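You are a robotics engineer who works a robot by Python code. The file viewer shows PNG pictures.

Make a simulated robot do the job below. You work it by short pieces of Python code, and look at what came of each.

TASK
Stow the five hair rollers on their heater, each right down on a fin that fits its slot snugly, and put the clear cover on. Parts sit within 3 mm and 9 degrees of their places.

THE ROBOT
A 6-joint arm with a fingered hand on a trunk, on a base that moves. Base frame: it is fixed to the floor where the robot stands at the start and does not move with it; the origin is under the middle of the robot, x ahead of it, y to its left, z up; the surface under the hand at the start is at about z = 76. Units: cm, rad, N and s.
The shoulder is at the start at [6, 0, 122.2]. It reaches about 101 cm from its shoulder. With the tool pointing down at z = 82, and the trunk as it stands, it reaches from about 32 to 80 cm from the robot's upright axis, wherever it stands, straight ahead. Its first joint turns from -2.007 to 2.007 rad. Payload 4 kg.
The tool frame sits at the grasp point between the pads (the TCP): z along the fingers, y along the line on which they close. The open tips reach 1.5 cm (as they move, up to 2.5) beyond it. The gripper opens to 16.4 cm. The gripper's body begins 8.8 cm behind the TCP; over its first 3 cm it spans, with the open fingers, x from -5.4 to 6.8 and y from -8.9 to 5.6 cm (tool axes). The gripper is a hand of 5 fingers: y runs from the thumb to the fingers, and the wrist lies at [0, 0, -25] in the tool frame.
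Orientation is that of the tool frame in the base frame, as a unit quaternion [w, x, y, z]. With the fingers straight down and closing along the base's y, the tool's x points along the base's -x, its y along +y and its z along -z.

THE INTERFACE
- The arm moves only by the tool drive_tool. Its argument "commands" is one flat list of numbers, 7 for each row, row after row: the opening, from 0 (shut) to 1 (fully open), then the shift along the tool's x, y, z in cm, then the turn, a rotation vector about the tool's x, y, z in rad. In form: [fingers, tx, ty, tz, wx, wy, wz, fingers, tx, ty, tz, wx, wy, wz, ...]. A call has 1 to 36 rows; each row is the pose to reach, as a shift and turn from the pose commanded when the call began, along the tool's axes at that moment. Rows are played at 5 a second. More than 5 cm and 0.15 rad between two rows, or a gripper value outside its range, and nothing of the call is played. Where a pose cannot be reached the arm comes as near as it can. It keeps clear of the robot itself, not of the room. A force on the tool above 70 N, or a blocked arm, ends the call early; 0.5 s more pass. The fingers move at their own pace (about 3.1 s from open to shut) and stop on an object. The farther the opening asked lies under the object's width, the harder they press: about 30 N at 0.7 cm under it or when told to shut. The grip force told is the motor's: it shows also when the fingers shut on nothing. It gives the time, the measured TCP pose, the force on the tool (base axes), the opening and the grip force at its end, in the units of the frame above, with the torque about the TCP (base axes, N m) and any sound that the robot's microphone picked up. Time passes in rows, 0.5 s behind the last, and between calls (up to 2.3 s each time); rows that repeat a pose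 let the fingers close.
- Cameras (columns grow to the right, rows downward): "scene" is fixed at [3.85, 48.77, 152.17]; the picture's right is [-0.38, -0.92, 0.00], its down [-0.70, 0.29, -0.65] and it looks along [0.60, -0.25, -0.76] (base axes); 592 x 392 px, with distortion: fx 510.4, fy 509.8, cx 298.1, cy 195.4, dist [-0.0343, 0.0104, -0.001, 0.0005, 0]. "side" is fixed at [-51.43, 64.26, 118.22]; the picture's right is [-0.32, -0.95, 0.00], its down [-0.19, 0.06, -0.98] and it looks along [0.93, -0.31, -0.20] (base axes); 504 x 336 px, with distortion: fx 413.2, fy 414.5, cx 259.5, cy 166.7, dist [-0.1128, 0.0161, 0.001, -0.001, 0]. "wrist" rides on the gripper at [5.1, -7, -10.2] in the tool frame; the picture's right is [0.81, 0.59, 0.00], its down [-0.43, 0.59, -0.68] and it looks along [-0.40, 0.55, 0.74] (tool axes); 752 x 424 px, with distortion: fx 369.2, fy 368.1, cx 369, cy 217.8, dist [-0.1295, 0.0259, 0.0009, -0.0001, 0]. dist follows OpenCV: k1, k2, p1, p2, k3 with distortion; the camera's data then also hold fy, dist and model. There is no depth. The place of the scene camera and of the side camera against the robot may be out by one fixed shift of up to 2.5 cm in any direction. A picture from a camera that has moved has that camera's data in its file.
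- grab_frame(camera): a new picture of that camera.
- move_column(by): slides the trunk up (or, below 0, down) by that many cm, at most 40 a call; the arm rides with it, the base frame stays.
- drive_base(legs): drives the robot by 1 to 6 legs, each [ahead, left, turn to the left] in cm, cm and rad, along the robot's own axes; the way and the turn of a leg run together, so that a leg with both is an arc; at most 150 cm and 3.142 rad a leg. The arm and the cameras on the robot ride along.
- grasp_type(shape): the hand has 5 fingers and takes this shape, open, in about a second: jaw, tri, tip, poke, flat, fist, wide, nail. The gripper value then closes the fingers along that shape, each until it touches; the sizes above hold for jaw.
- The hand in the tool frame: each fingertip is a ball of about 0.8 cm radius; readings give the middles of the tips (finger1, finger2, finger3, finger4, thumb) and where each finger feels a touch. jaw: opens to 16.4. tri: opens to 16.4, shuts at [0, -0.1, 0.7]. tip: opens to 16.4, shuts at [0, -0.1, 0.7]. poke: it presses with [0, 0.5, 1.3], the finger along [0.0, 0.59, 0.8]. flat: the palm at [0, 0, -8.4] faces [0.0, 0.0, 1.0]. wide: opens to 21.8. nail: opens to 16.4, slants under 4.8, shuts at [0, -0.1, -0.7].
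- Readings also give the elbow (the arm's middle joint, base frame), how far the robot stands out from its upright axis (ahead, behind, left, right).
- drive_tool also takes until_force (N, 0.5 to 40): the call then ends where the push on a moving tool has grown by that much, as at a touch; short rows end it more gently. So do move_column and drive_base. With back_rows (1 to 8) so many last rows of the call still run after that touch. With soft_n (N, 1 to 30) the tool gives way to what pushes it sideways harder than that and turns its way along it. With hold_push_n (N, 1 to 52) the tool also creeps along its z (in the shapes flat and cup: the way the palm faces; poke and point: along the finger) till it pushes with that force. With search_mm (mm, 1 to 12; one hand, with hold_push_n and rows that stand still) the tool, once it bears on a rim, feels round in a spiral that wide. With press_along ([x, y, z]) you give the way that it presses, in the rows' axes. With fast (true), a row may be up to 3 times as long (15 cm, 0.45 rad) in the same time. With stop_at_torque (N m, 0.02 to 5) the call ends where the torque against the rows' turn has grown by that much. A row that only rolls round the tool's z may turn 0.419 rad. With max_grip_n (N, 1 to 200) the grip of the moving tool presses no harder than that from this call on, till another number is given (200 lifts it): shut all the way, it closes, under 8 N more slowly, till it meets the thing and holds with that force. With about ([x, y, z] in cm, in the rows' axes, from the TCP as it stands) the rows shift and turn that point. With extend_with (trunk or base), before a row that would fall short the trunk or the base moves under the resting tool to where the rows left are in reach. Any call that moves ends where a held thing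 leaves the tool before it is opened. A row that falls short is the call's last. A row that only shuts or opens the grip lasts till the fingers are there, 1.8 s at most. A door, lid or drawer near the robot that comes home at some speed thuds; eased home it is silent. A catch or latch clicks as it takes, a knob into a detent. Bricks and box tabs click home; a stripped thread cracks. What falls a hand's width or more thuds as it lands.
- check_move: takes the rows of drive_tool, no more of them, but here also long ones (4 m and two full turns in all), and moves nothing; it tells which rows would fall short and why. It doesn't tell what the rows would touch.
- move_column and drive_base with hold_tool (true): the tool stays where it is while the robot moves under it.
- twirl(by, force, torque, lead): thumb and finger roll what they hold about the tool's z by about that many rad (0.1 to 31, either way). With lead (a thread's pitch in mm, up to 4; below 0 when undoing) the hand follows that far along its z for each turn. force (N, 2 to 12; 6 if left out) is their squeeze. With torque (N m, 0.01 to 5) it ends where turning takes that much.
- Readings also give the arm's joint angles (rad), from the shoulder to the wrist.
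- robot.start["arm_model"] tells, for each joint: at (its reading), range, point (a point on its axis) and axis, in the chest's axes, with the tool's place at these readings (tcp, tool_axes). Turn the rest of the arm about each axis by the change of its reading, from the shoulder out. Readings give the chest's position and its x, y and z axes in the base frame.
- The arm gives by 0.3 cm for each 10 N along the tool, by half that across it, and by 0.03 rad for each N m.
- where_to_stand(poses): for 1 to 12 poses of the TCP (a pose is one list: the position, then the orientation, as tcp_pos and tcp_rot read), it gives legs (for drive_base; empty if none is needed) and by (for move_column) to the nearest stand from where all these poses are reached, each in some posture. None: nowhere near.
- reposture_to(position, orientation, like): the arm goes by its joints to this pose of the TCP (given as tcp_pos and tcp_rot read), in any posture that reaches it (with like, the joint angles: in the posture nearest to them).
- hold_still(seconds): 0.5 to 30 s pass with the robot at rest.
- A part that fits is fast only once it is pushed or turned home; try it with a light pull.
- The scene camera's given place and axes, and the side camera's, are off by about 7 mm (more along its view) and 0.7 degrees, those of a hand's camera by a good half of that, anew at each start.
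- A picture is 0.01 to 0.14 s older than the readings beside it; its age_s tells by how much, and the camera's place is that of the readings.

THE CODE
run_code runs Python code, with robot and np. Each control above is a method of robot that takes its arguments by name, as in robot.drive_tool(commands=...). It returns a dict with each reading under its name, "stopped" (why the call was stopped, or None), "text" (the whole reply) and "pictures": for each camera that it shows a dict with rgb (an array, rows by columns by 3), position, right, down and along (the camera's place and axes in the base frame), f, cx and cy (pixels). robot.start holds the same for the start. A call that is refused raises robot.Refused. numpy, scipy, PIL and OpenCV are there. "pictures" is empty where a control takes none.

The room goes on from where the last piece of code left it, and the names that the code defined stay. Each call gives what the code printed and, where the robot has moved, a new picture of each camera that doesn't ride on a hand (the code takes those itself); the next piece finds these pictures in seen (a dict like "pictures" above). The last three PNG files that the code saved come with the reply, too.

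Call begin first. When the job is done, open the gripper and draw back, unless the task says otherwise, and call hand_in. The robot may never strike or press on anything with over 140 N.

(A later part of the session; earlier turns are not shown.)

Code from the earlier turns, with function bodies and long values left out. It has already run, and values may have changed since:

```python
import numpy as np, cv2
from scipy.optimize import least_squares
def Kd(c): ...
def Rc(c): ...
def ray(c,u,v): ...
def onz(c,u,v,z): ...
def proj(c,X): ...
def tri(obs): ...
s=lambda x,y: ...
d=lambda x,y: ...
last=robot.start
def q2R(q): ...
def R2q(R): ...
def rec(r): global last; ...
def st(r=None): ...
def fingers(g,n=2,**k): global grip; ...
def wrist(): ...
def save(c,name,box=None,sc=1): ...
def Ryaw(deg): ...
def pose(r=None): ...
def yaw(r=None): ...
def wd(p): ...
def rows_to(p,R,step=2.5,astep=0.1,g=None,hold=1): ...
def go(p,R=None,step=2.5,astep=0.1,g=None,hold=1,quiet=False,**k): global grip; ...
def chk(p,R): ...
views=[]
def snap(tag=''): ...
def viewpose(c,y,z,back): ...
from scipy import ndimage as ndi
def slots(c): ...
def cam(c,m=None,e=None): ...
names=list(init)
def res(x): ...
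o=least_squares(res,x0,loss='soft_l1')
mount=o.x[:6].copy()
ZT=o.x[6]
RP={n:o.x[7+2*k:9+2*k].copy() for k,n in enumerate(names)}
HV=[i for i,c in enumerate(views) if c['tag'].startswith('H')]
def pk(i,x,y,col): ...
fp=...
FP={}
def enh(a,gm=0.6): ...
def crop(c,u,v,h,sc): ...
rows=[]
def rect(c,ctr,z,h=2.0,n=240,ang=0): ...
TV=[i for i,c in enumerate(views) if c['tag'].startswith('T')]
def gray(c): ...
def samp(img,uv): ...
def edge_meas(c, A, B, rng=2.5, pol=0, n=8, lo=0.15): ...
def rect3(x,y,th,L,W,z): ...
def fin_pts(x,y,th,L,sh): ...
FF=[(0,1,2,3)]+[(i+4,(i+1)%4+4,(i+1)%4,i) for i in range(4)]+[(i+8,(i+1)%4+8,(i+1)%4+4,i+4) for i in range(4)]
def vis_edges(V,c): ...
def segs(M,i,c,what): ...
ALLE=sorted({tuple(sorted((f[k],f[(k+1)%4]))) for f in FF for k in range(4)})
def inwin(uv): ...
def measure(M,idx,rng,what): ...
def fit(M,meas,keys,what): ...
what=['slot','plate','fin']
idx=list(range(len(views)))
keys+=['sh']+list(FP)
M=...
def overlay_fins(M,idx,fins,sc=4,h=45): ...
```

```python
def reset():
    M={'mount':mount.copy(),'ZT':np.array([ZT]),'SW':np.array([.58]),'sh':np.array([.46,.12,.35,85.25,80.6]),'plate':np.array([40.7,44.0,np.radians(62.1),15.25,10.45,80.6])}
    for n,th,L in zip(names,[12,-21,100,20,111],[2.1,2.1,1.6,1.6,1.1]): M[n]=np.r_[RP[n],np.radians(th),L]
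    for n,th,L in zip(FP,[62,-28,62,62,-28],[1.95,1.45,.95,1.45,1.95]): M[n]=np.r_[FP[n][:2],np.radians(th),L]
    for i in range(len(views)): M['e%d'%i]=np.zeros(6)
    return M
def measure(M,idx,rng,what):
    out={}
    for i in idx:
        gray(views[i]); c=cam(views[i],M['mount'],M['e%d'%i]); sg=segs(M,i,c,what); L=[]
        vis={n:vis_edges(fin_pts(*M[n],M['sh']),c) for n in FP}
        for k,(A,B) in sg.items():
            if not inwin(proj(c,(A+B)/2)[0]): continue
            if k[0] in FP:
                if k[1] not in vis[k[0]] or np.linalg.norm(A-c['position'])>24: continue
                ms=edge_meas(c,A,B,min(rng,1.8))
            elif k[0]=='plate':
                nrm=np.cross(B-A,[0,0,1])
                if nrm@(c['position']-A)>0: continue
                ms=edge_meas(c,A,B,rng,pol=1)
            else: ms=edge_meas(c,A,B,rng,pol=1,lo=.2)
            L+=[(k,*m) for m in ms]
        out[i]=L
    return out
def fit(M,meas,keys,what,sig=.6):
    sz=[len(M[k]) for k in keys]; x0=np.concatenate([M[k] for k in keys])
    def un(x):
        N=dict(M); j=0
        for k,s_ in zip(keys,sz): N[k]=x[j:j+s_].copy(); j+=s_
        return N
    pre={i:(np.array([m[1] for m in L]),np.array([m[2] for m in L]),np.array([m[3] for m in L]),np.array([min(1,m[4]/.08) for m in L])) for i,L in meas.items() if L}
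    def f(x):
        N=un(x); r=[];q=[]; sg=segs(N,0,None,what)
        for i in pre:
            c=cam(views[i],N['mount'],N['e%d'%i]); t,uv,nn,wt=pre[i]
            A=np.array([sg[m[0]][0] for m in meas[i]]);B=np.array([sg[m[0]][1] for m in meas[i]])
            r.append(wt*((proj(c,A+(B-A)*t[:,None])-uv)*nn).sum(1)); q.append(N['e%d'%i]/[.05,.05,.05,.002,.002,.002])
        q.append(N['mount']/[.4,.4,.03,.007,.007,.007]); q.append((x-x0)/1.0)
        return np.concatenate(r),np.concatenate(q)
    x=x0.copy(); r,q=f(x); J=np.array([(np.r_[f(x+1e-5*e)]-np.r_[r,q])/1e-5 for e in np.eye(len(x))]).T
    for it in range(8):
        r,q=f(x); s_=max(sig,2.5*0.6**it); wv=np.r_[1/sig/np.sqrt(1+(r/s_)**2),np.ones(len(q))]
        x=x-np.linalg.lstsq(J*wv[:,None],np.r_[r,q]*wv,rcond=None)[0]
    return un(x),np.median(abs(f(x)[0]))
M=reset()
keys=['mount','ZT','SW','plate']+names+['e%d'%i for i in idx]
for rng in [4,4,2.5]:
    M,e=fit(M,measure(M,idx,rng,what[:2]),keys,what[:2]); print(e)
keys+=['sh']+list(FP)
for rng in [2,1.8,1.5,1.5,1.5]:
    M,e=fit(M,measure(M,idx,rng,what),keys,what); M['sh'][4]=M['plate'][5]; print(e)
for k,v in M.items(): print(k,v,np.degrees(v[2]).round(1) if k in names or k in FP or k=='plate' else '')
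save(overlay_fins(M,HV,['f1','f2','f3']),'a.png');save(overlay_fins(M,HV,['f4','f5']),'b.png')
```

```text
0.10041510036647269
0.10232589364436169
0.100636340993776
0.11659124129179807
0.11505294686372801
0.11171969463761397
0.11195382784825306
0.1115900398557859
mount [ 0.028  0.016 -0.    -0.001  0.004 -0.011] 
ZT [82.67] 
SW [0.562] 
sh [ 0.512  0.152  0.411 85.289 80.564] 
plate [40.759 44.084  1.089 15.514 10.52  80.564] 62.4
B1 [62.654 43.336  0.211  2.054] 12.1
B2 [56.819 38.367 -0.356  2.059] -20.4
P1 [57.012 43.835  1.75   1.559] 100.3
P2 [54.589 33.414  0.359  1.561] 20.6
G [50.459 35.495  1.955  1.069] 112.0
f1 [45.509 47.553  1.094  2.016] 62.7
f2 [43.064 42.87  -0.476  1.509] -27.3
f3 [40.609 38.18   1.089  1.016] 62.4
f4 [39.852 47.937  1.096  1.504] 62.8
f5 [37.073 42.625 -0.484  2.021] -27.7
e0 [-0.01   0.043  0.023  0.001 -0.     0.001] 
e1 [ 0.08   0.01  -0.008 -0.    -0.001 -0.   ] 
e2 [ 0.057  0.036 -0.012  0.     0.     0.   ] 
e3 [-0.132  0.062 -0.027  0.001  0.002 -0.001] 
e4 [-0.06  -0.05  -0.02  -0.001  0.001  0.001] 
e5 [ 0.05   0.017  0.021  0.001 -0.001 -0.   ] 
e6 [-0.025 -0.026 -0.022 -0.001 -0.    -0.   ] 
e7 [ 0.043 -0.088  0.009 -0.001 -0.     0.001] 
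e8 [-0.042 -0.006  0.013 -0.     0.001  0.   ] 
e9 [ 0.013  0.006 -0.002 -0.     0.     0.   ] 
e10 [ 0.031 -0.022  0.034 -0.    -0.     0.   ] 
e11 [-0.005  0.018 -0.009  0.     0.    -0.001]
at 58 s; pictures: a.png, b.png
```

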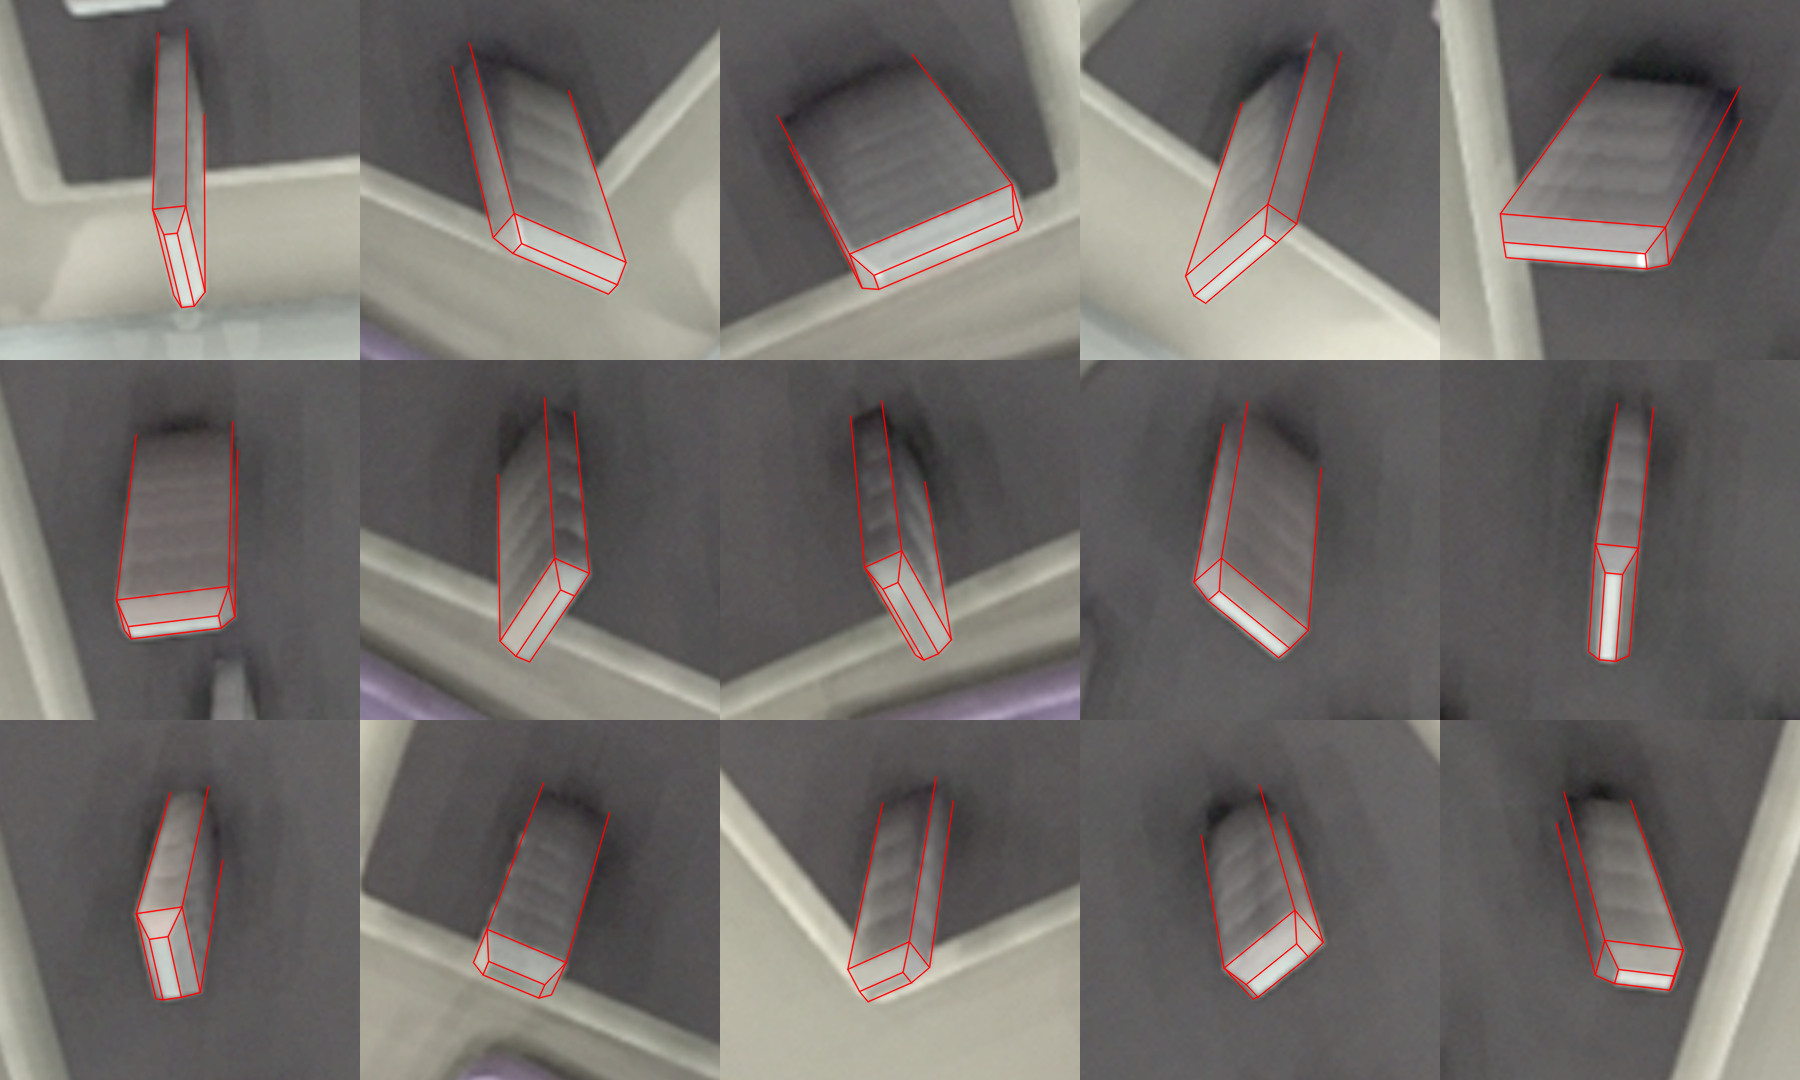

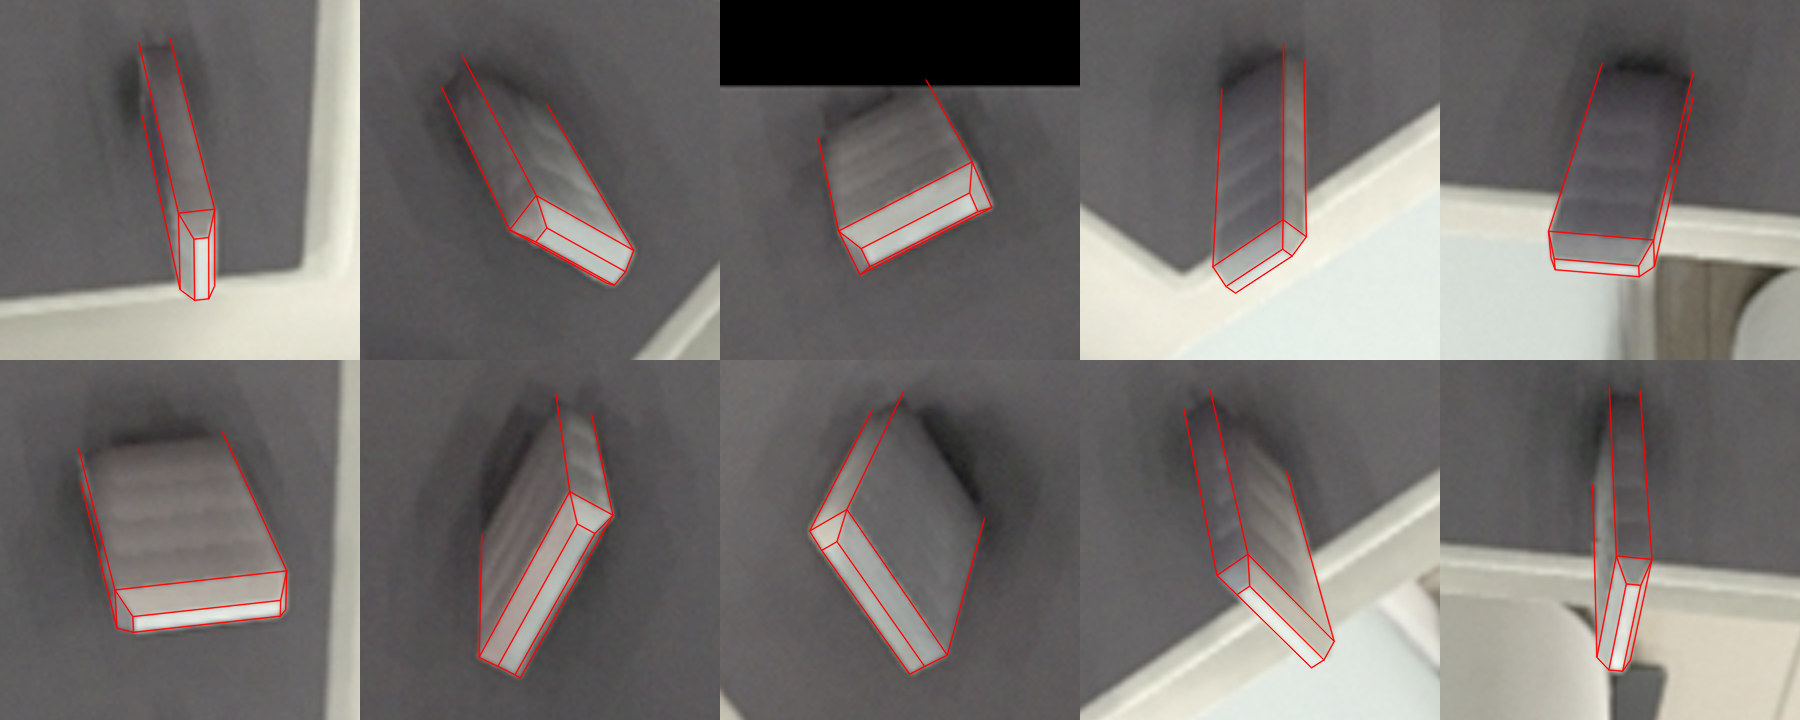

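```python
mount=M['mount'].copy(); ZT=M['ZT'][0]
def cv(i): return cam(views[i],M['mount'],M['e%d'%i])
def pq(i,x,y,col): return (cv(i),176+(x-640*col+.5)/1.6-.5,(y+.5)/1.6-.5)
print([c['tag'] for c in views])
print('table corner',tri([pq(2,530,398,0),pq(5,231,442,0),pq(8,1035,516,1),(cv(1),946/2,508/2)]))
for a in [pq(9,1320,421,2),pq(9,1865,368,2),pq(2,100,446,0),pq(2,520,399,0),pq(10,345,515,0),pq(10,560,300,0),pq(8,720,330,1)]:
    X=onz(*a,76); print(X,wd(X))
print('cover FL bottom',tri([pq(10,257,346,0),pq(11,1088,297,1),pq(9,1355,232,2),(cv(0),489/2,370/2),pq(3,845,487,1)]))
print('cover FR bottom',tri([pq(11,862,414,1),pq(4,1657,527,2)]))
rows=[]
for n,r_ in [('B2',1.65),('P2',1.35),('G',1.03)]:
    row=[]
    for i in [3,4,7,8,11]:
        c=cv(i); u,v=proj(c,[*M[n][:2],79.6])[0]; im=enh(crop(c,u,v,60,3),.8).copy()
        a=np.linspace(0,2*np.pi,40)
        for z,col in [(ZT,(255,0,0)),(76.4,(0,255,255))]:
            uv=(proj(c,np.c_[M[n][0]+r_*np.cos(a),M[n][1]+r_*np.sin(a),a*0+z])-[u,v]+60)*3
            for q in uv: cv2.circle(im,(int(round(q[0])),int(round(q[1]))),1,col,-1)
        row.append(im)
    rows.append(np.hstack(row))
save(np.vstack(rows),'a.png')
```

```text
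['', '', 'H0', 'H-55', 'H-110', 'H55', 'H105', 'T105', 'T55', 'T0', 'T-55', 'T-105']
table corner (array([39.223, 63.988, 75.912]), [array([ 0.5, -0.7]), array([-1.5,  1.4]), array([0.2, 0.7]), array([-0.6, -1.6])])
[81.573 42.429 76.   ] -0.6540691238956595
[50.677 58.542 76.   ] -1.1706787070010212
[64.789 51.39  76.   ] -1.1194588201749327
[39.858 63.649 76.   ] -0.8733974966375768
[86.012 39.904 76.   ] -0.3922464947303007
[65.157 50.797 76.   ] -0.7550962144046436
[64.359 51.848 76.   ] -1.3357967366099857
cover FL bottom (array([68.133, 34.452, 76.142]), [array([ 0.1, -0.1]), array([ 0.3, -1. ]), array([0. , 0.6]), array([-0.2,  0.1]), array([-0.9,  0.1])])
cover FR bottom (array([64.112, 19.187, 76.28 ]), [array([ 0.2, -0.1]), array([-0. ,  0.1])])
at 58 s; pictures: a.png
```

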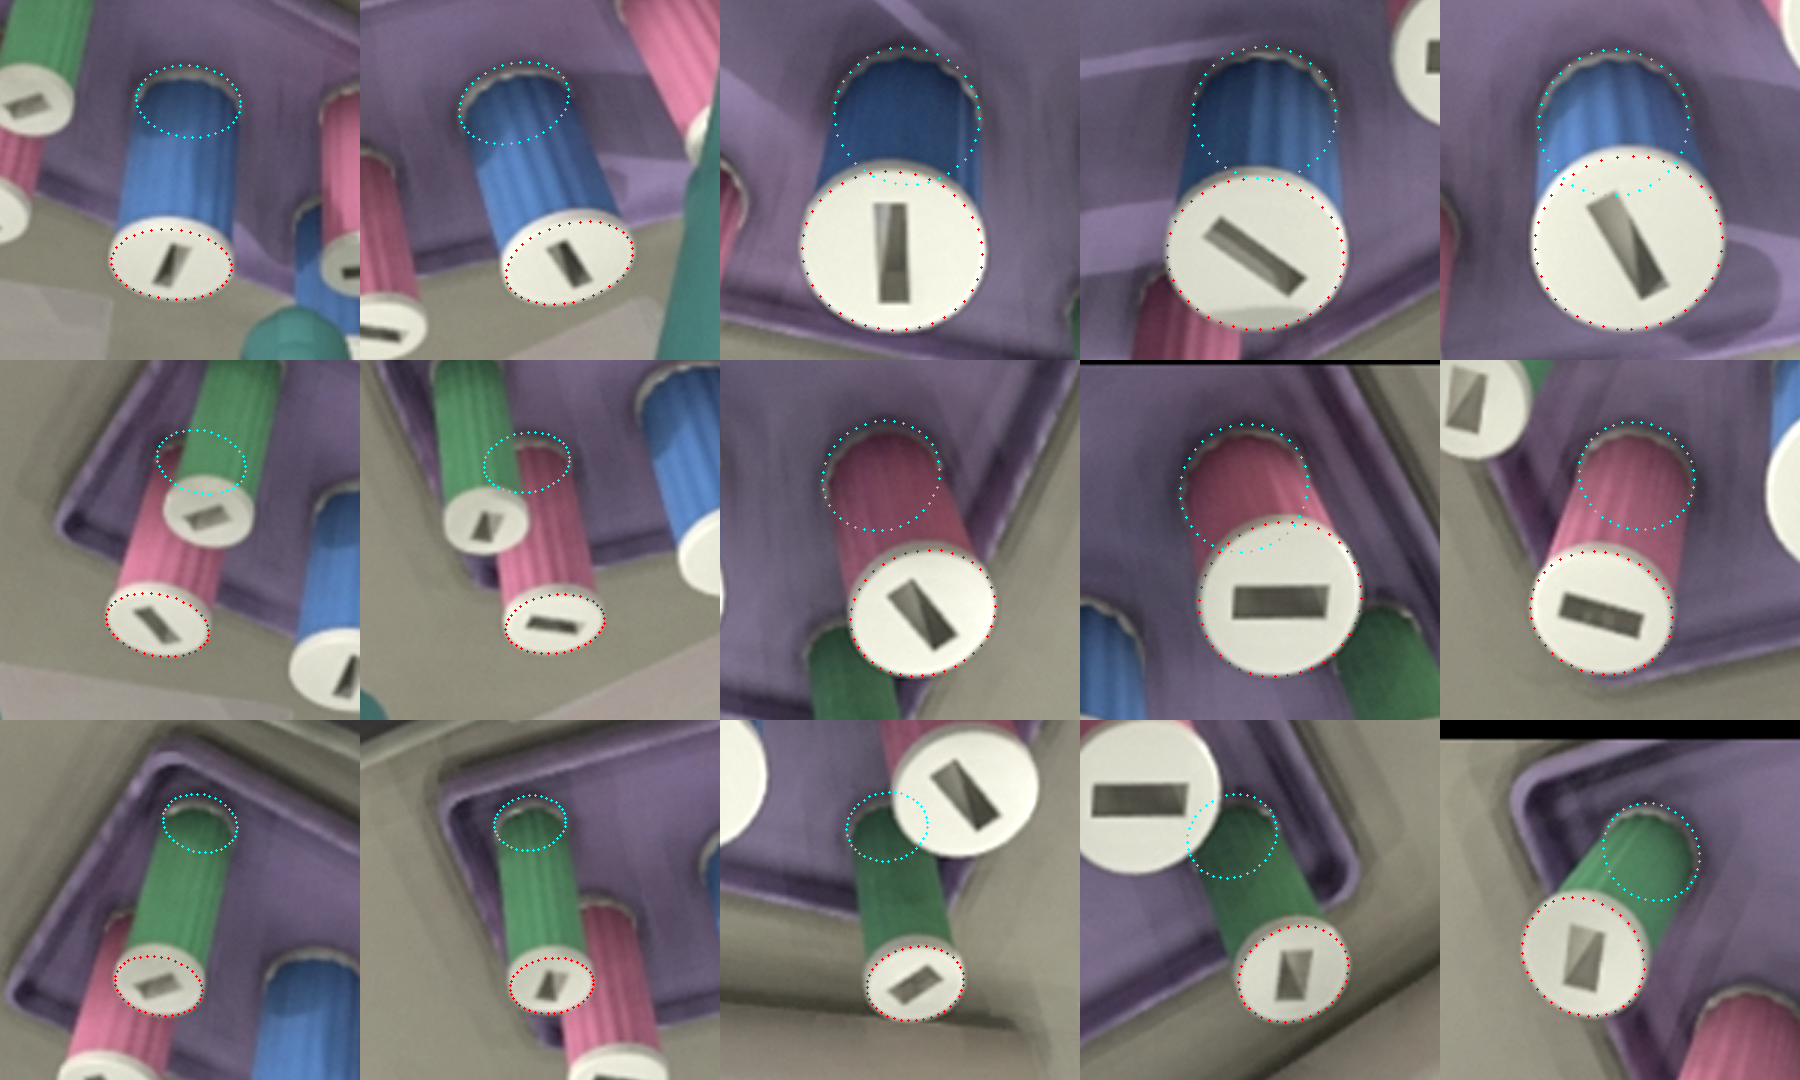

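```python
import itertools
WP=np.array([40.4,63.4,0])
RAD={'B1':1.68,'B2':1.68,'P1':1.35,'P2':1.35,'G':1.03}; HR=6.2; GD=1.15
ASG={'B1':'f1','B2':'f5','P1':'f4','P2':'f2','G':'f3'}
def wrap(a): return (a+90)%180-90
def clear(ctr,r,y,others,fins=()):
    rt=r+0.8+0.45; best=9
    for k in range(5):
        a=np.radians(54+72*k+y); u=np.array([np.cos(a),np.sin(a)])
        for h in np.linspace(0,GD+0.5,6):
            q=ctr+u*(rt+0.6*h)
            for o,ro in others:
                best=min(best,np.hypot(max(np.linalg.norm(q-o)-ro,0),max(h-GD,0))-0.92)
        for f in fins:
            d=np.array([np.cos(M[f][2]),np.sin(M[f][2])]); q=ctr+u*rt-M[f][:2]
            best=min(best,np.hypot(max(abs(q@d)-M[f][3]/2,0),max(abs(q@[-d[1],d[0]])-.25,0))-.85)
        best=min(best,wd([*(ctr+u*(rt+3.2)),0])-1.1-0.7)
    a=np.radians(234+y); best=min(best,wd([*(ctr+11*np.array([np.cos(a),np.sin(a)])),0])-4)
    return best
from functools import lru_cache
@lru_cache(None)
def best(n,done):
    f=ASG[n]; dl=wrap(np.degrees(M[f][2]-M[n][2])); o=[]
    for y in range(-75,76,3):
        if abs(y+dl)>80: continue
        a=clear(M[n][:2],RAD[n],y,[(M[k][:2],RAD[k]) for k in names if k!=n and k not in done])
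        b=clear(M[f][:2],RAD[n],y+dl,[(M[ASG[k]][:2],RAD[k]) for k in done],[ASG[k] for k in names if k!=n and k not in done])
        o.append((round(min(a,b)-abs(y+dl/2)*.001,2),y,round(y+dl),round(a,2),round(b,2)))
    return max(o)
out=[]
for pm in itertools.permutations(names):
    b=[best(n,frozenset(pm[:i])) for i,n in enumerate(pm)]
    out.append((min(x[0] for x in b)+.05*sum(x[0] for x in b),pm,b))
out.sort(reverse=True)
for o_ in out[:8]: print(o_[1],[tuple(map(float,x)) for x in o_[2]])
```

```text
('B2', 'P2', 'P1', 'G', 'B1') [(0.53, 6.0, -1.0, 0.54, 1.52), (0.75, 63.0, 15.0, 0.78, 0.84), (0.76, 48.0, 11.0, 0.89, 0.79), (0.85, 18.0, -32.0, 9.0, 0.86), (0.5, -36.0, 15.0, 0.65, 0.51)]
('B2', 'P2', 'P1', 'B1', 'G') [(0.53, 6.0, -1.0, 0.54, 1.52), (0.75, 63.0, 15.0, 0.78, 0.84), (0.76, 48.0, 11.0, 0.89, 0.79), (0.5, -36.0, 15.0, 0.65, 0.51), (0.85, 18.0, -32.0, 9.0, 0.86)]
('B2', 'P2', 'G', 'P1', 'B1') [(0.53, 6.0, -1.0, 0.54, 1.52), (0.75, 63.0, 15.0, 0.78, 0.84), (0.85, 18.0, -32.0, 5.37, 0.86), (0.76, 48.0, 11.0, 0.89, 0.79), (0.5, -36.0, 15.0, 0.65, 0.51)]
('G', 'P2', 'B2', 'P1', 'B1') [(0.52, 27.0, -23.0, 0.53, 1.86), (0.72, 48.0, 0.0, 0.74, 0.82), (0.88, 0.0, -7.0, 0.9, 0.89), (0.76, 48.0, 11.0, 0.89, 0.79), (0.5, -36.0, 15.0, 0.65, 0.51)]
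('B2', 'P1', 'P2', 'G', 'B1') [(0.53, 6.0, -1.0, 0.54, 1.52), (0.86, 48.0, 11.0, 0.89, 1.08), (0.62, 63.0, 15.0, 0.78, 0.66), (0.85, 18.0, -32.0, 9.0, 0.86), (0.5, -36.0, 15.0, 0.65, 0.51)]
('B2', 'P1', 'P2', 'B1', 'G') [(0.53, 6.0, -1.0, 0.54, 1.52), (0.86, 48.0, 11.0, 0.89, 1.08), (0.62, 63.0, 15.0, 0.78, 0.66), (0.5, -36.0, 15.0, 0.65, 0.51), (0.85, 18.0, -32.0, 9.0, 0.86)]
('G', 'B2', 'P2', 'P1', 'B1') [(0.52, 27.0, -23.0, 0.53, 1.86), (0.53, 6.0, -1.0, 0.54, 1.26), (0.81, -9.0, -57.0, 5.63, 0.84), (0.76, 48.0, 11.0, 0.89, 0.79), (0.5, -36.0, 15.0, 0.65, 0.51)]
('G', 'B2', 'P1', 'P2', 'B1') [(0.52, 27.0, -23.0, 0.53, 1.86), (0.53, 6.0, -1.0, 0.54, 1.26), (0.86, 48.0, 11.0, 0.89, 1.08), (0.71, -6.0, -54.0, 6.62, 0.74), (0.5, -36.0, 15.0, 0.65, 0.51)]
at 58 s; pictures: none, as the robot has not moved
```

```python
PLAN={'B2':6,'P2':63,'P1':48,'B1':-36,'G':18}
def gopen(n,c=0.45): return (2*(RAD[n]+c))/16.4
n='B2'
go([*M[n][:2],91],PLAN[n],quiet=True)
fingers(gopen(n),6)
go([*M[n][:2],86],PLAN[n],step=1.5,hold=3); print(last['fingertips'],yaw())
c=snap('pre'); 
def draw(c,name,circ=(),sc=3,box=(220,0,520,330),e=None):
    cc=cam(c,mount,e); im=cv2.resize(enh(c['rgb'],.8)[box[1]:box[3],box[0]:box[2]],None,fx=sc,fy=sc,interpolation=cv2.INTER_CUBIC)
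    for X in circ:
        for q in (proj(cc,X)-[box[0],box[1]]+.5)*sc-.5: cv2.circle(im,(int(round(q[0])),int(round(q[1]))),1,(255,0,0),-1)
    if name: save(im,name)
    return im
def circle(x,y,z,r): a=np.linspace(0,2*np.pi,48); return np.c_[x+r*np.cos(a),y+r*np.sin(a),a*0+z]
draw(c,'a.png',[circle(*M[k][:2],ZT,RAD[k]) for k in names])
```

```text
t 67.0 pos [56.77, 38.38, 85.96] rot [0.002, -0.054, 0.999, 0.002] F [0.8, 0.5, -0.4] T [0.02, 0.02, -0.01] gap 4.24 gf 0.1 stop None
[[2.68, -0.94, 0.57], [1.7, 2.36, 0.64], [-1.79, 2.34, 0.6], [-2.78, -0.94, 0.65], [0.03, -2.84, 0.69]] [ 6.189 -0.216  0.241]
at 67 s; pictures: scene, side, a.png
```

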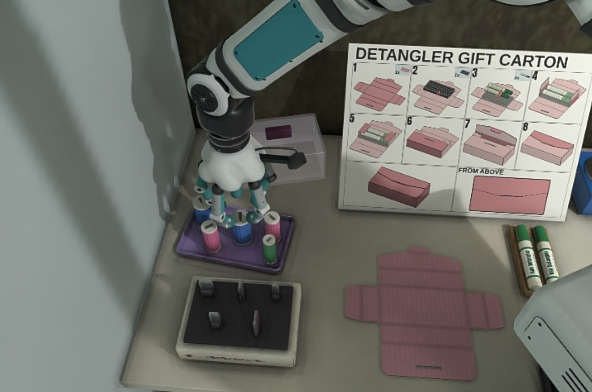

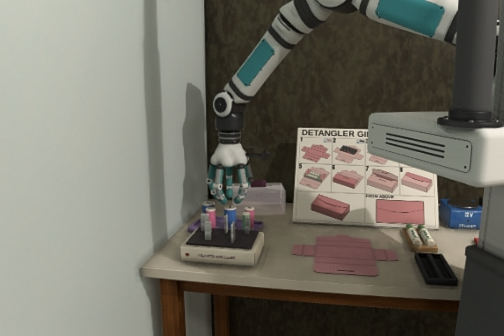

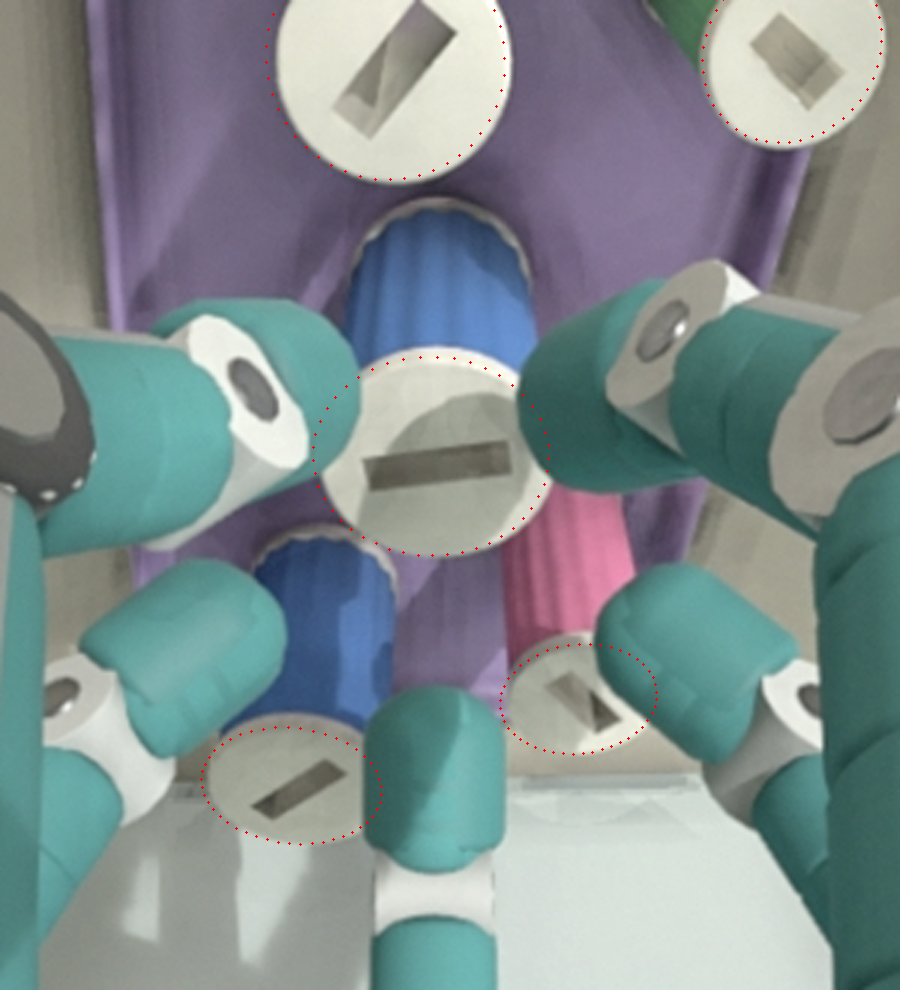

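```python
ZG=ZT-GD+0.7
r=go([*M[n][:2],ZG],PLAN[n],step=0.6,hold=3,until_force=3); print(r['fingertips']); 
c=snap('pre2'); a=draw(c,None,[circle(*M[k][:2],ZT,RAD[k]) for k in names])
if not r['stopped']:
    r=fingers(0,8,max_grip_n=10); print(r['text'])
c=snap('grip'); b=draw(c,None,[circle(*M[k][:2],ZT,RAD[k]) for k in names]); save(np.hstack([a,b]),'a.png')
```

```text
t 69.3 pos [56.69, 38.4, 82.36] rot [0.0, -0.051, 0.999, 0.001] F [0.0, 0.5, 1.4] T [-0.01, -0.01, 0.01] gap 4.24 gf 0.0 stop None
[[2.68, -0.94, 0.57], [1.7, 2.36, 0.64], [-1.79, 2.34, 0.6], [-2.78, -0.94, 0.65], [0.03, -2.84, 0.69]]
clock: 71.5
tcp_pos: [56.7, 38.4, 82.35]
tcp_rot: [0.0, -0.051, 0.999, 0.001]
ft_force: [0.2, 0.5, -0.1]
mean force: [-0.14, 0.11, 0.3]
ft_torque: [-0.01, -0.05, -0.02]
finger_gap: 2.84
finger_force: 10.1
shape: jaw
fingertips: [[2.1, -0.57, 0.57], [1.44, 1.95, 0.68], [-1.33, 1.88, 0.78], [-2.1, -0.81, 0.55], [0.03, -2.06, 0.73]]
touch: [[1.55, -0.5, 0.59], [0.97, 1.38, 0.62], [-1.06, 1.51, 0.51], [-1.6, -0.52, 0.63], [-0.02, -1.47, 0.67]]
joint angles: [-0.646, 1.098, 0.0, 1.304, 0.003, 0.735, -1.028]
elbow: [32.44, 20.01, 135.17]
joints allow a turn about the tool's z of: [4.014, -1.92]
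trunk travel left (down, up): [-75.0, 24.0]
robot x, y, heading: [-0.48, 0.07, 0.003]
stands out: [63.4, 33.1, 44.5, 31.0]
chest position: [0.18, 0.3, 122.23]
chest axes: [[1.0, 0.0, -0.0018], [0.0, 1.0, -0.0025], [0.0018, 0.0025, 1.0]]
at 72 s; pictures: scene, side, a.png
```

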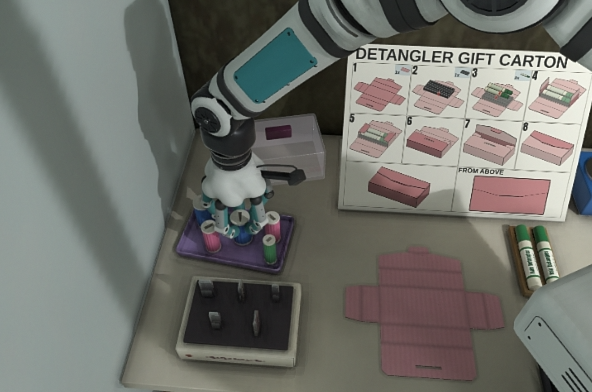

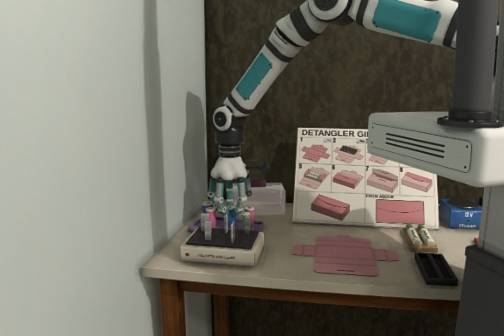

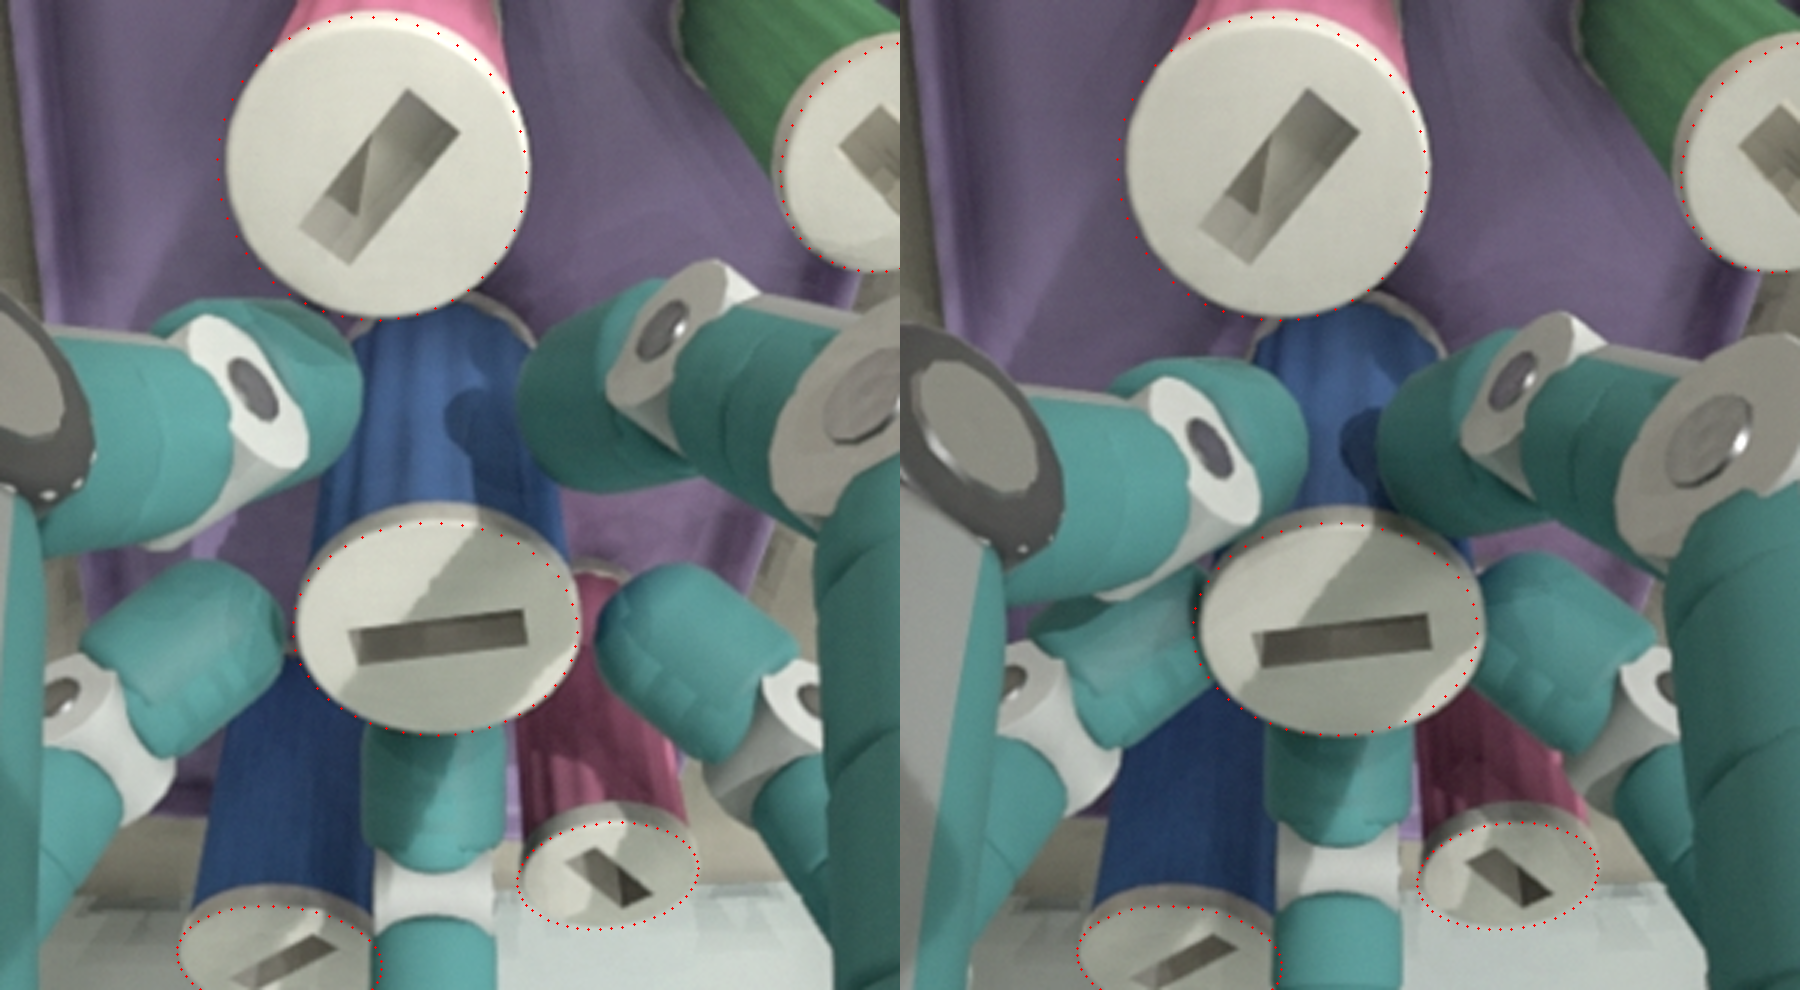

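```python
gripview=c
r=go([*M[n][:2],95],PLAN[n],step=1.2,hold=2)
f=ASG[n]; yp=PLAN[n]+wrap(np.degrees(M[f][2]-M[n][2]))
c1=snap('lift')
go([*M[f][:2],95],yp,step=2,hold=1,quiet=True)
go([*M[f][:2],92.3],yp,step=1,hold=3)
c=snap('hover')
save(np.hstack([draw(c1,None),draw(c,None,[fin_pts(*M[k],M['sh'])[:8] for k in FP])]),'a.png')
```

```text
t 74.2 pos [56.92, 38.39, 95.13] rot [0.0, -0.051, 0.999, 0.001] F [0.5, 0.7, 0.3] T [0.0, -0.03, 0.02] gap 2.84 gf 9.9 stop None
t 78.1 pos [37.06, 42.59, 92.25] rot [0.002, 0.008, 1.0, 0.0] F [0.1, 0.0, 0.3] T [-0.02, 0.0, 0.0] gap 2.79 gf 10.2 stop None
at 78 s; pictures: scene, side, a.png
```

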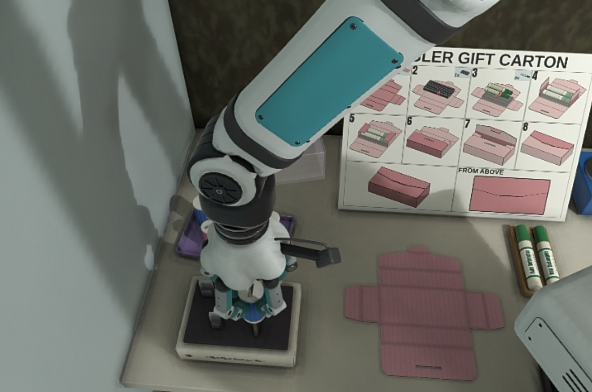

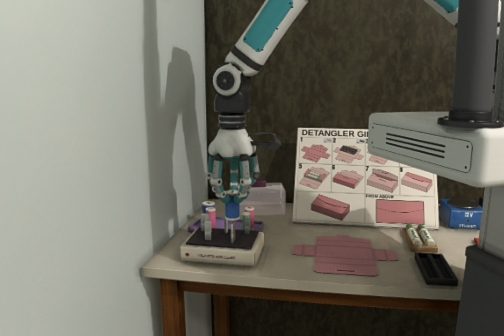

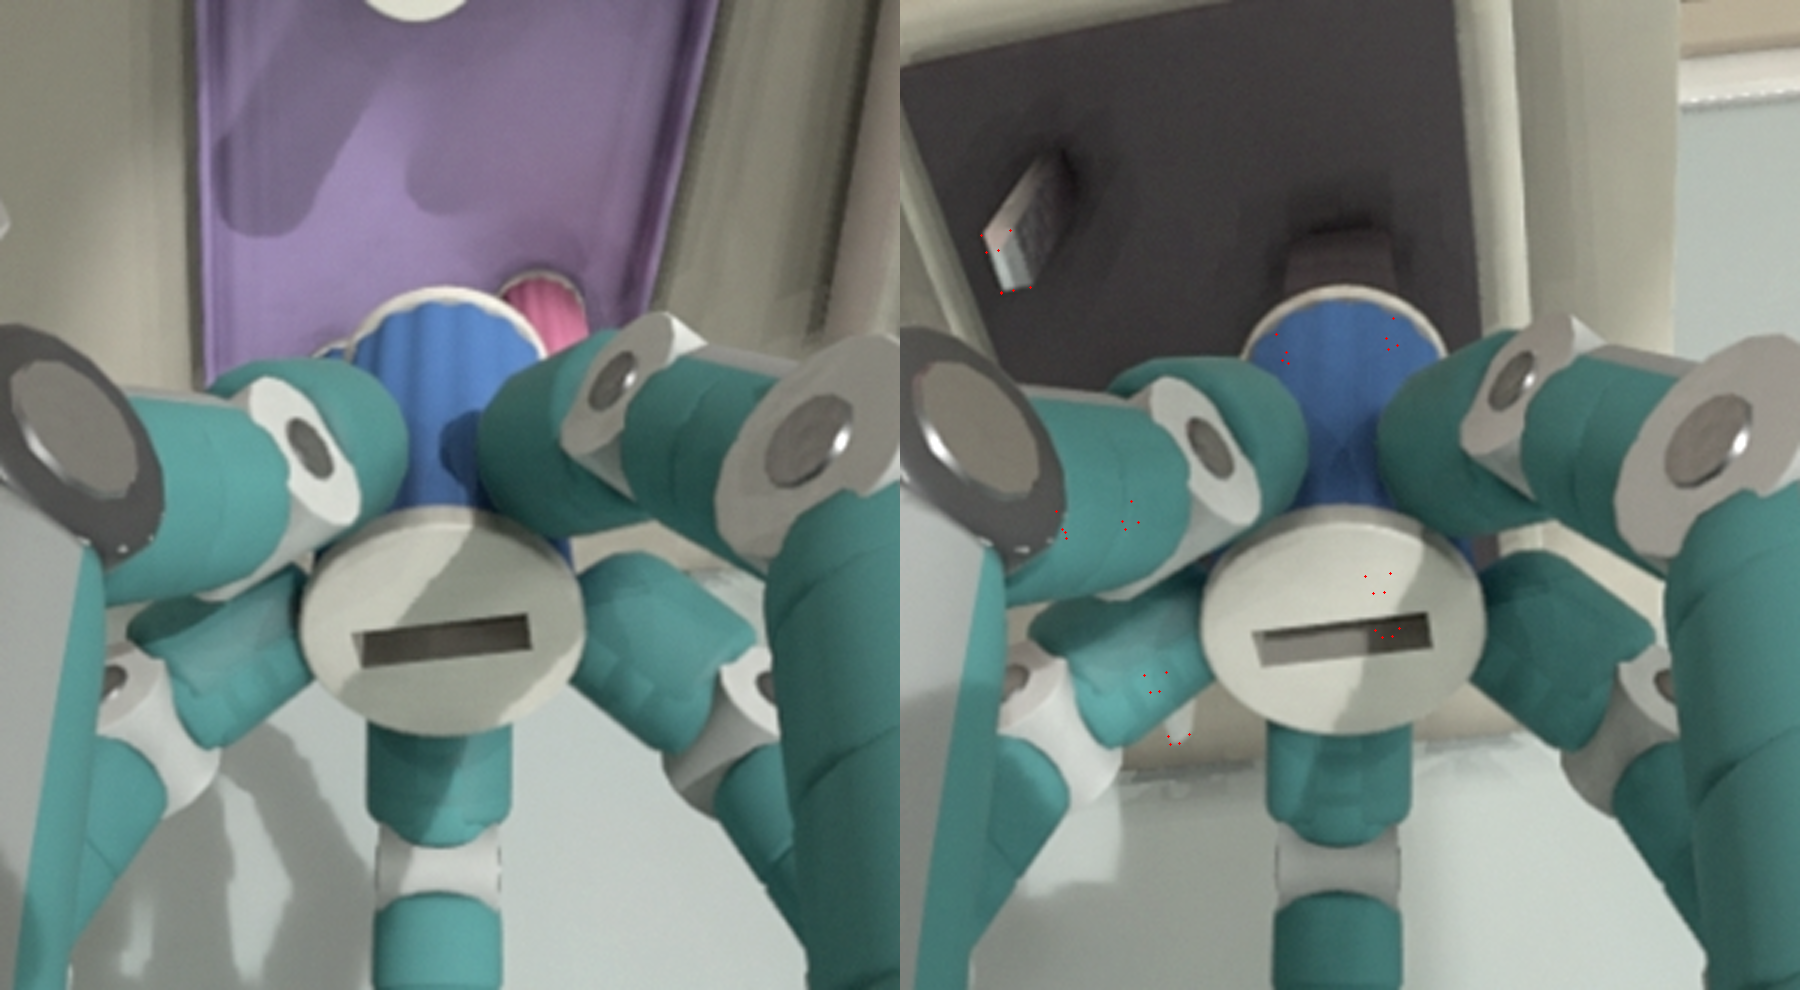

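```python
def occl(c):
    im=c['rgb'].astype(int); r,g,b=im[...,0],im[...,1],im[...,2]
    teal=(g-r>18)&(b-r>14)&(abs(g-b)<18)
    return ndi.binary_dilation(ndi.binary_opening(teal,iterations=1),iterations=3)
def pt_edge(c,X,T,rng,pol=0,out=None,mode='max'):
    uv=proj(c,[X,X+T*.02]); d=uv[1]-uv[0]; d/=np.linalg.norm(d); nn=np.array([-d[1],d[0]]); uv=uv[0]
    if out is not None and nn@(uv-out)<0: nn=-nn
    if uv.min()<5 or uv[0]>745 or uv[1]>418: return None
    s=np.arange(-rng-.5,rng+.51,.1); pr=samp(c['gs'],uv+np.arange(-1.5,1.6,1)[:,None,None]*d+s[None,:,None]*nn).mean(0)
    gr=pr[10:]-pr[:-10]; s=s[5:-5]; gm=np.linalg.norm(gr,axis=1) if pol==0 else pol*gr.sum(1)/1.732
    j=np.argmax(gm)
    if j==0 or j==len(s)-1 or gm[j]<0.02: return None
    wgt=np.clip(gm-0.7*gm[j],0,None)*(abs(s-s[j])<1.2); return uv+nn*(wgt*s).sum()/wgt.sum(),nn,gm[j]
# cap radius and height, from the standing rollers
RH={}
for k in names:
    ms=[]
    for i in range(len(views[:12])):
        gray(views[i]); c_=cv(i); ctr=np.r_[M[k][:2],ZT]
        if not inwin(proj(c_,ctr)[0]) or np.linalg.norm(ctr-c_['position'])>26: continue
        az=np.arctan2(*(ctr-c_['position'])[1::-1])
        for z,a0,sp,tg in [(ZT,az,80,0),(76.45,az+np.pi,65,1)]:
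            for a in a0+np.radians(np.linspace(-sp,sp,15)):
                u=np.array([np.cos(a),np.sin(a),0]); X=np.r_[M[k][:2],z]
                m=pt_edge(c_,X+RAD[k]*u,np.array([-u[1],u[0],0]),1.6,-1,proj(c_,X)[0])
                if m: ms.append((c_,u,tg,*m))
    f_=lambda x:[(proj(c_,np.r_[M[k][:2],ZT-tg*x[1]]+x[0]*u)[0]-uv)@nn for c_,u,tg,uv,nn,g in ms]
    o=least_squares(f_,[RAD[k],6.2],loss='cauchy',f_scale=.3); RH[k]=o.x; print(k,o.x,len(ms),np.median(abs(o.fun)))
# thickness of the plate, from near edges
ms=[];V=rect3(*M['plate'])
for i in HV+[1]:
    c_=cv(i)
    for k in range(4):
        A,B=V[k],V[(k+1)%4]
        if np.cross(B-A,[0,0,1])@(c_['position']-A)<=0: continue
        for t in np.linspace(.05,.95,20):
            X=A+(B-A)*t
            if not inwin(proj(c_,X)[0]): continue
            m=pt_edge(c_,X-[0,0,.1],(B-A)/np.linalg.norm(B-A),3,1,proj(c_,V.mean(0))[0])
            if m: ms.append((c_,X,*m))
o=least_squares(lambda x:[(proj(c_,X-[0,0,x[0]])[0]-uv)@nn for c_,X,uv,nn,g in ms],[.1],loss='cauchy',f_scale=.3); PT=o.x[0]; print('plate thickness',PT,np.median(abs(o.fun)))
```

```text
B1 [1.673 6.102] 76 0.15774874692130225
B2 [1.681 6.111] 139 0.16712898745020924
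P1 [1.32  6.111] 101 0.13028992013872157
P2 [1.334 6.088] 139 0.17588824825164376
G [1.033 6.046] 103 0.13283191563488692
plate thickness 0.46426334494534877 0.2457061856722398
at 78 s; pictures: none, as the robot has not moved
```

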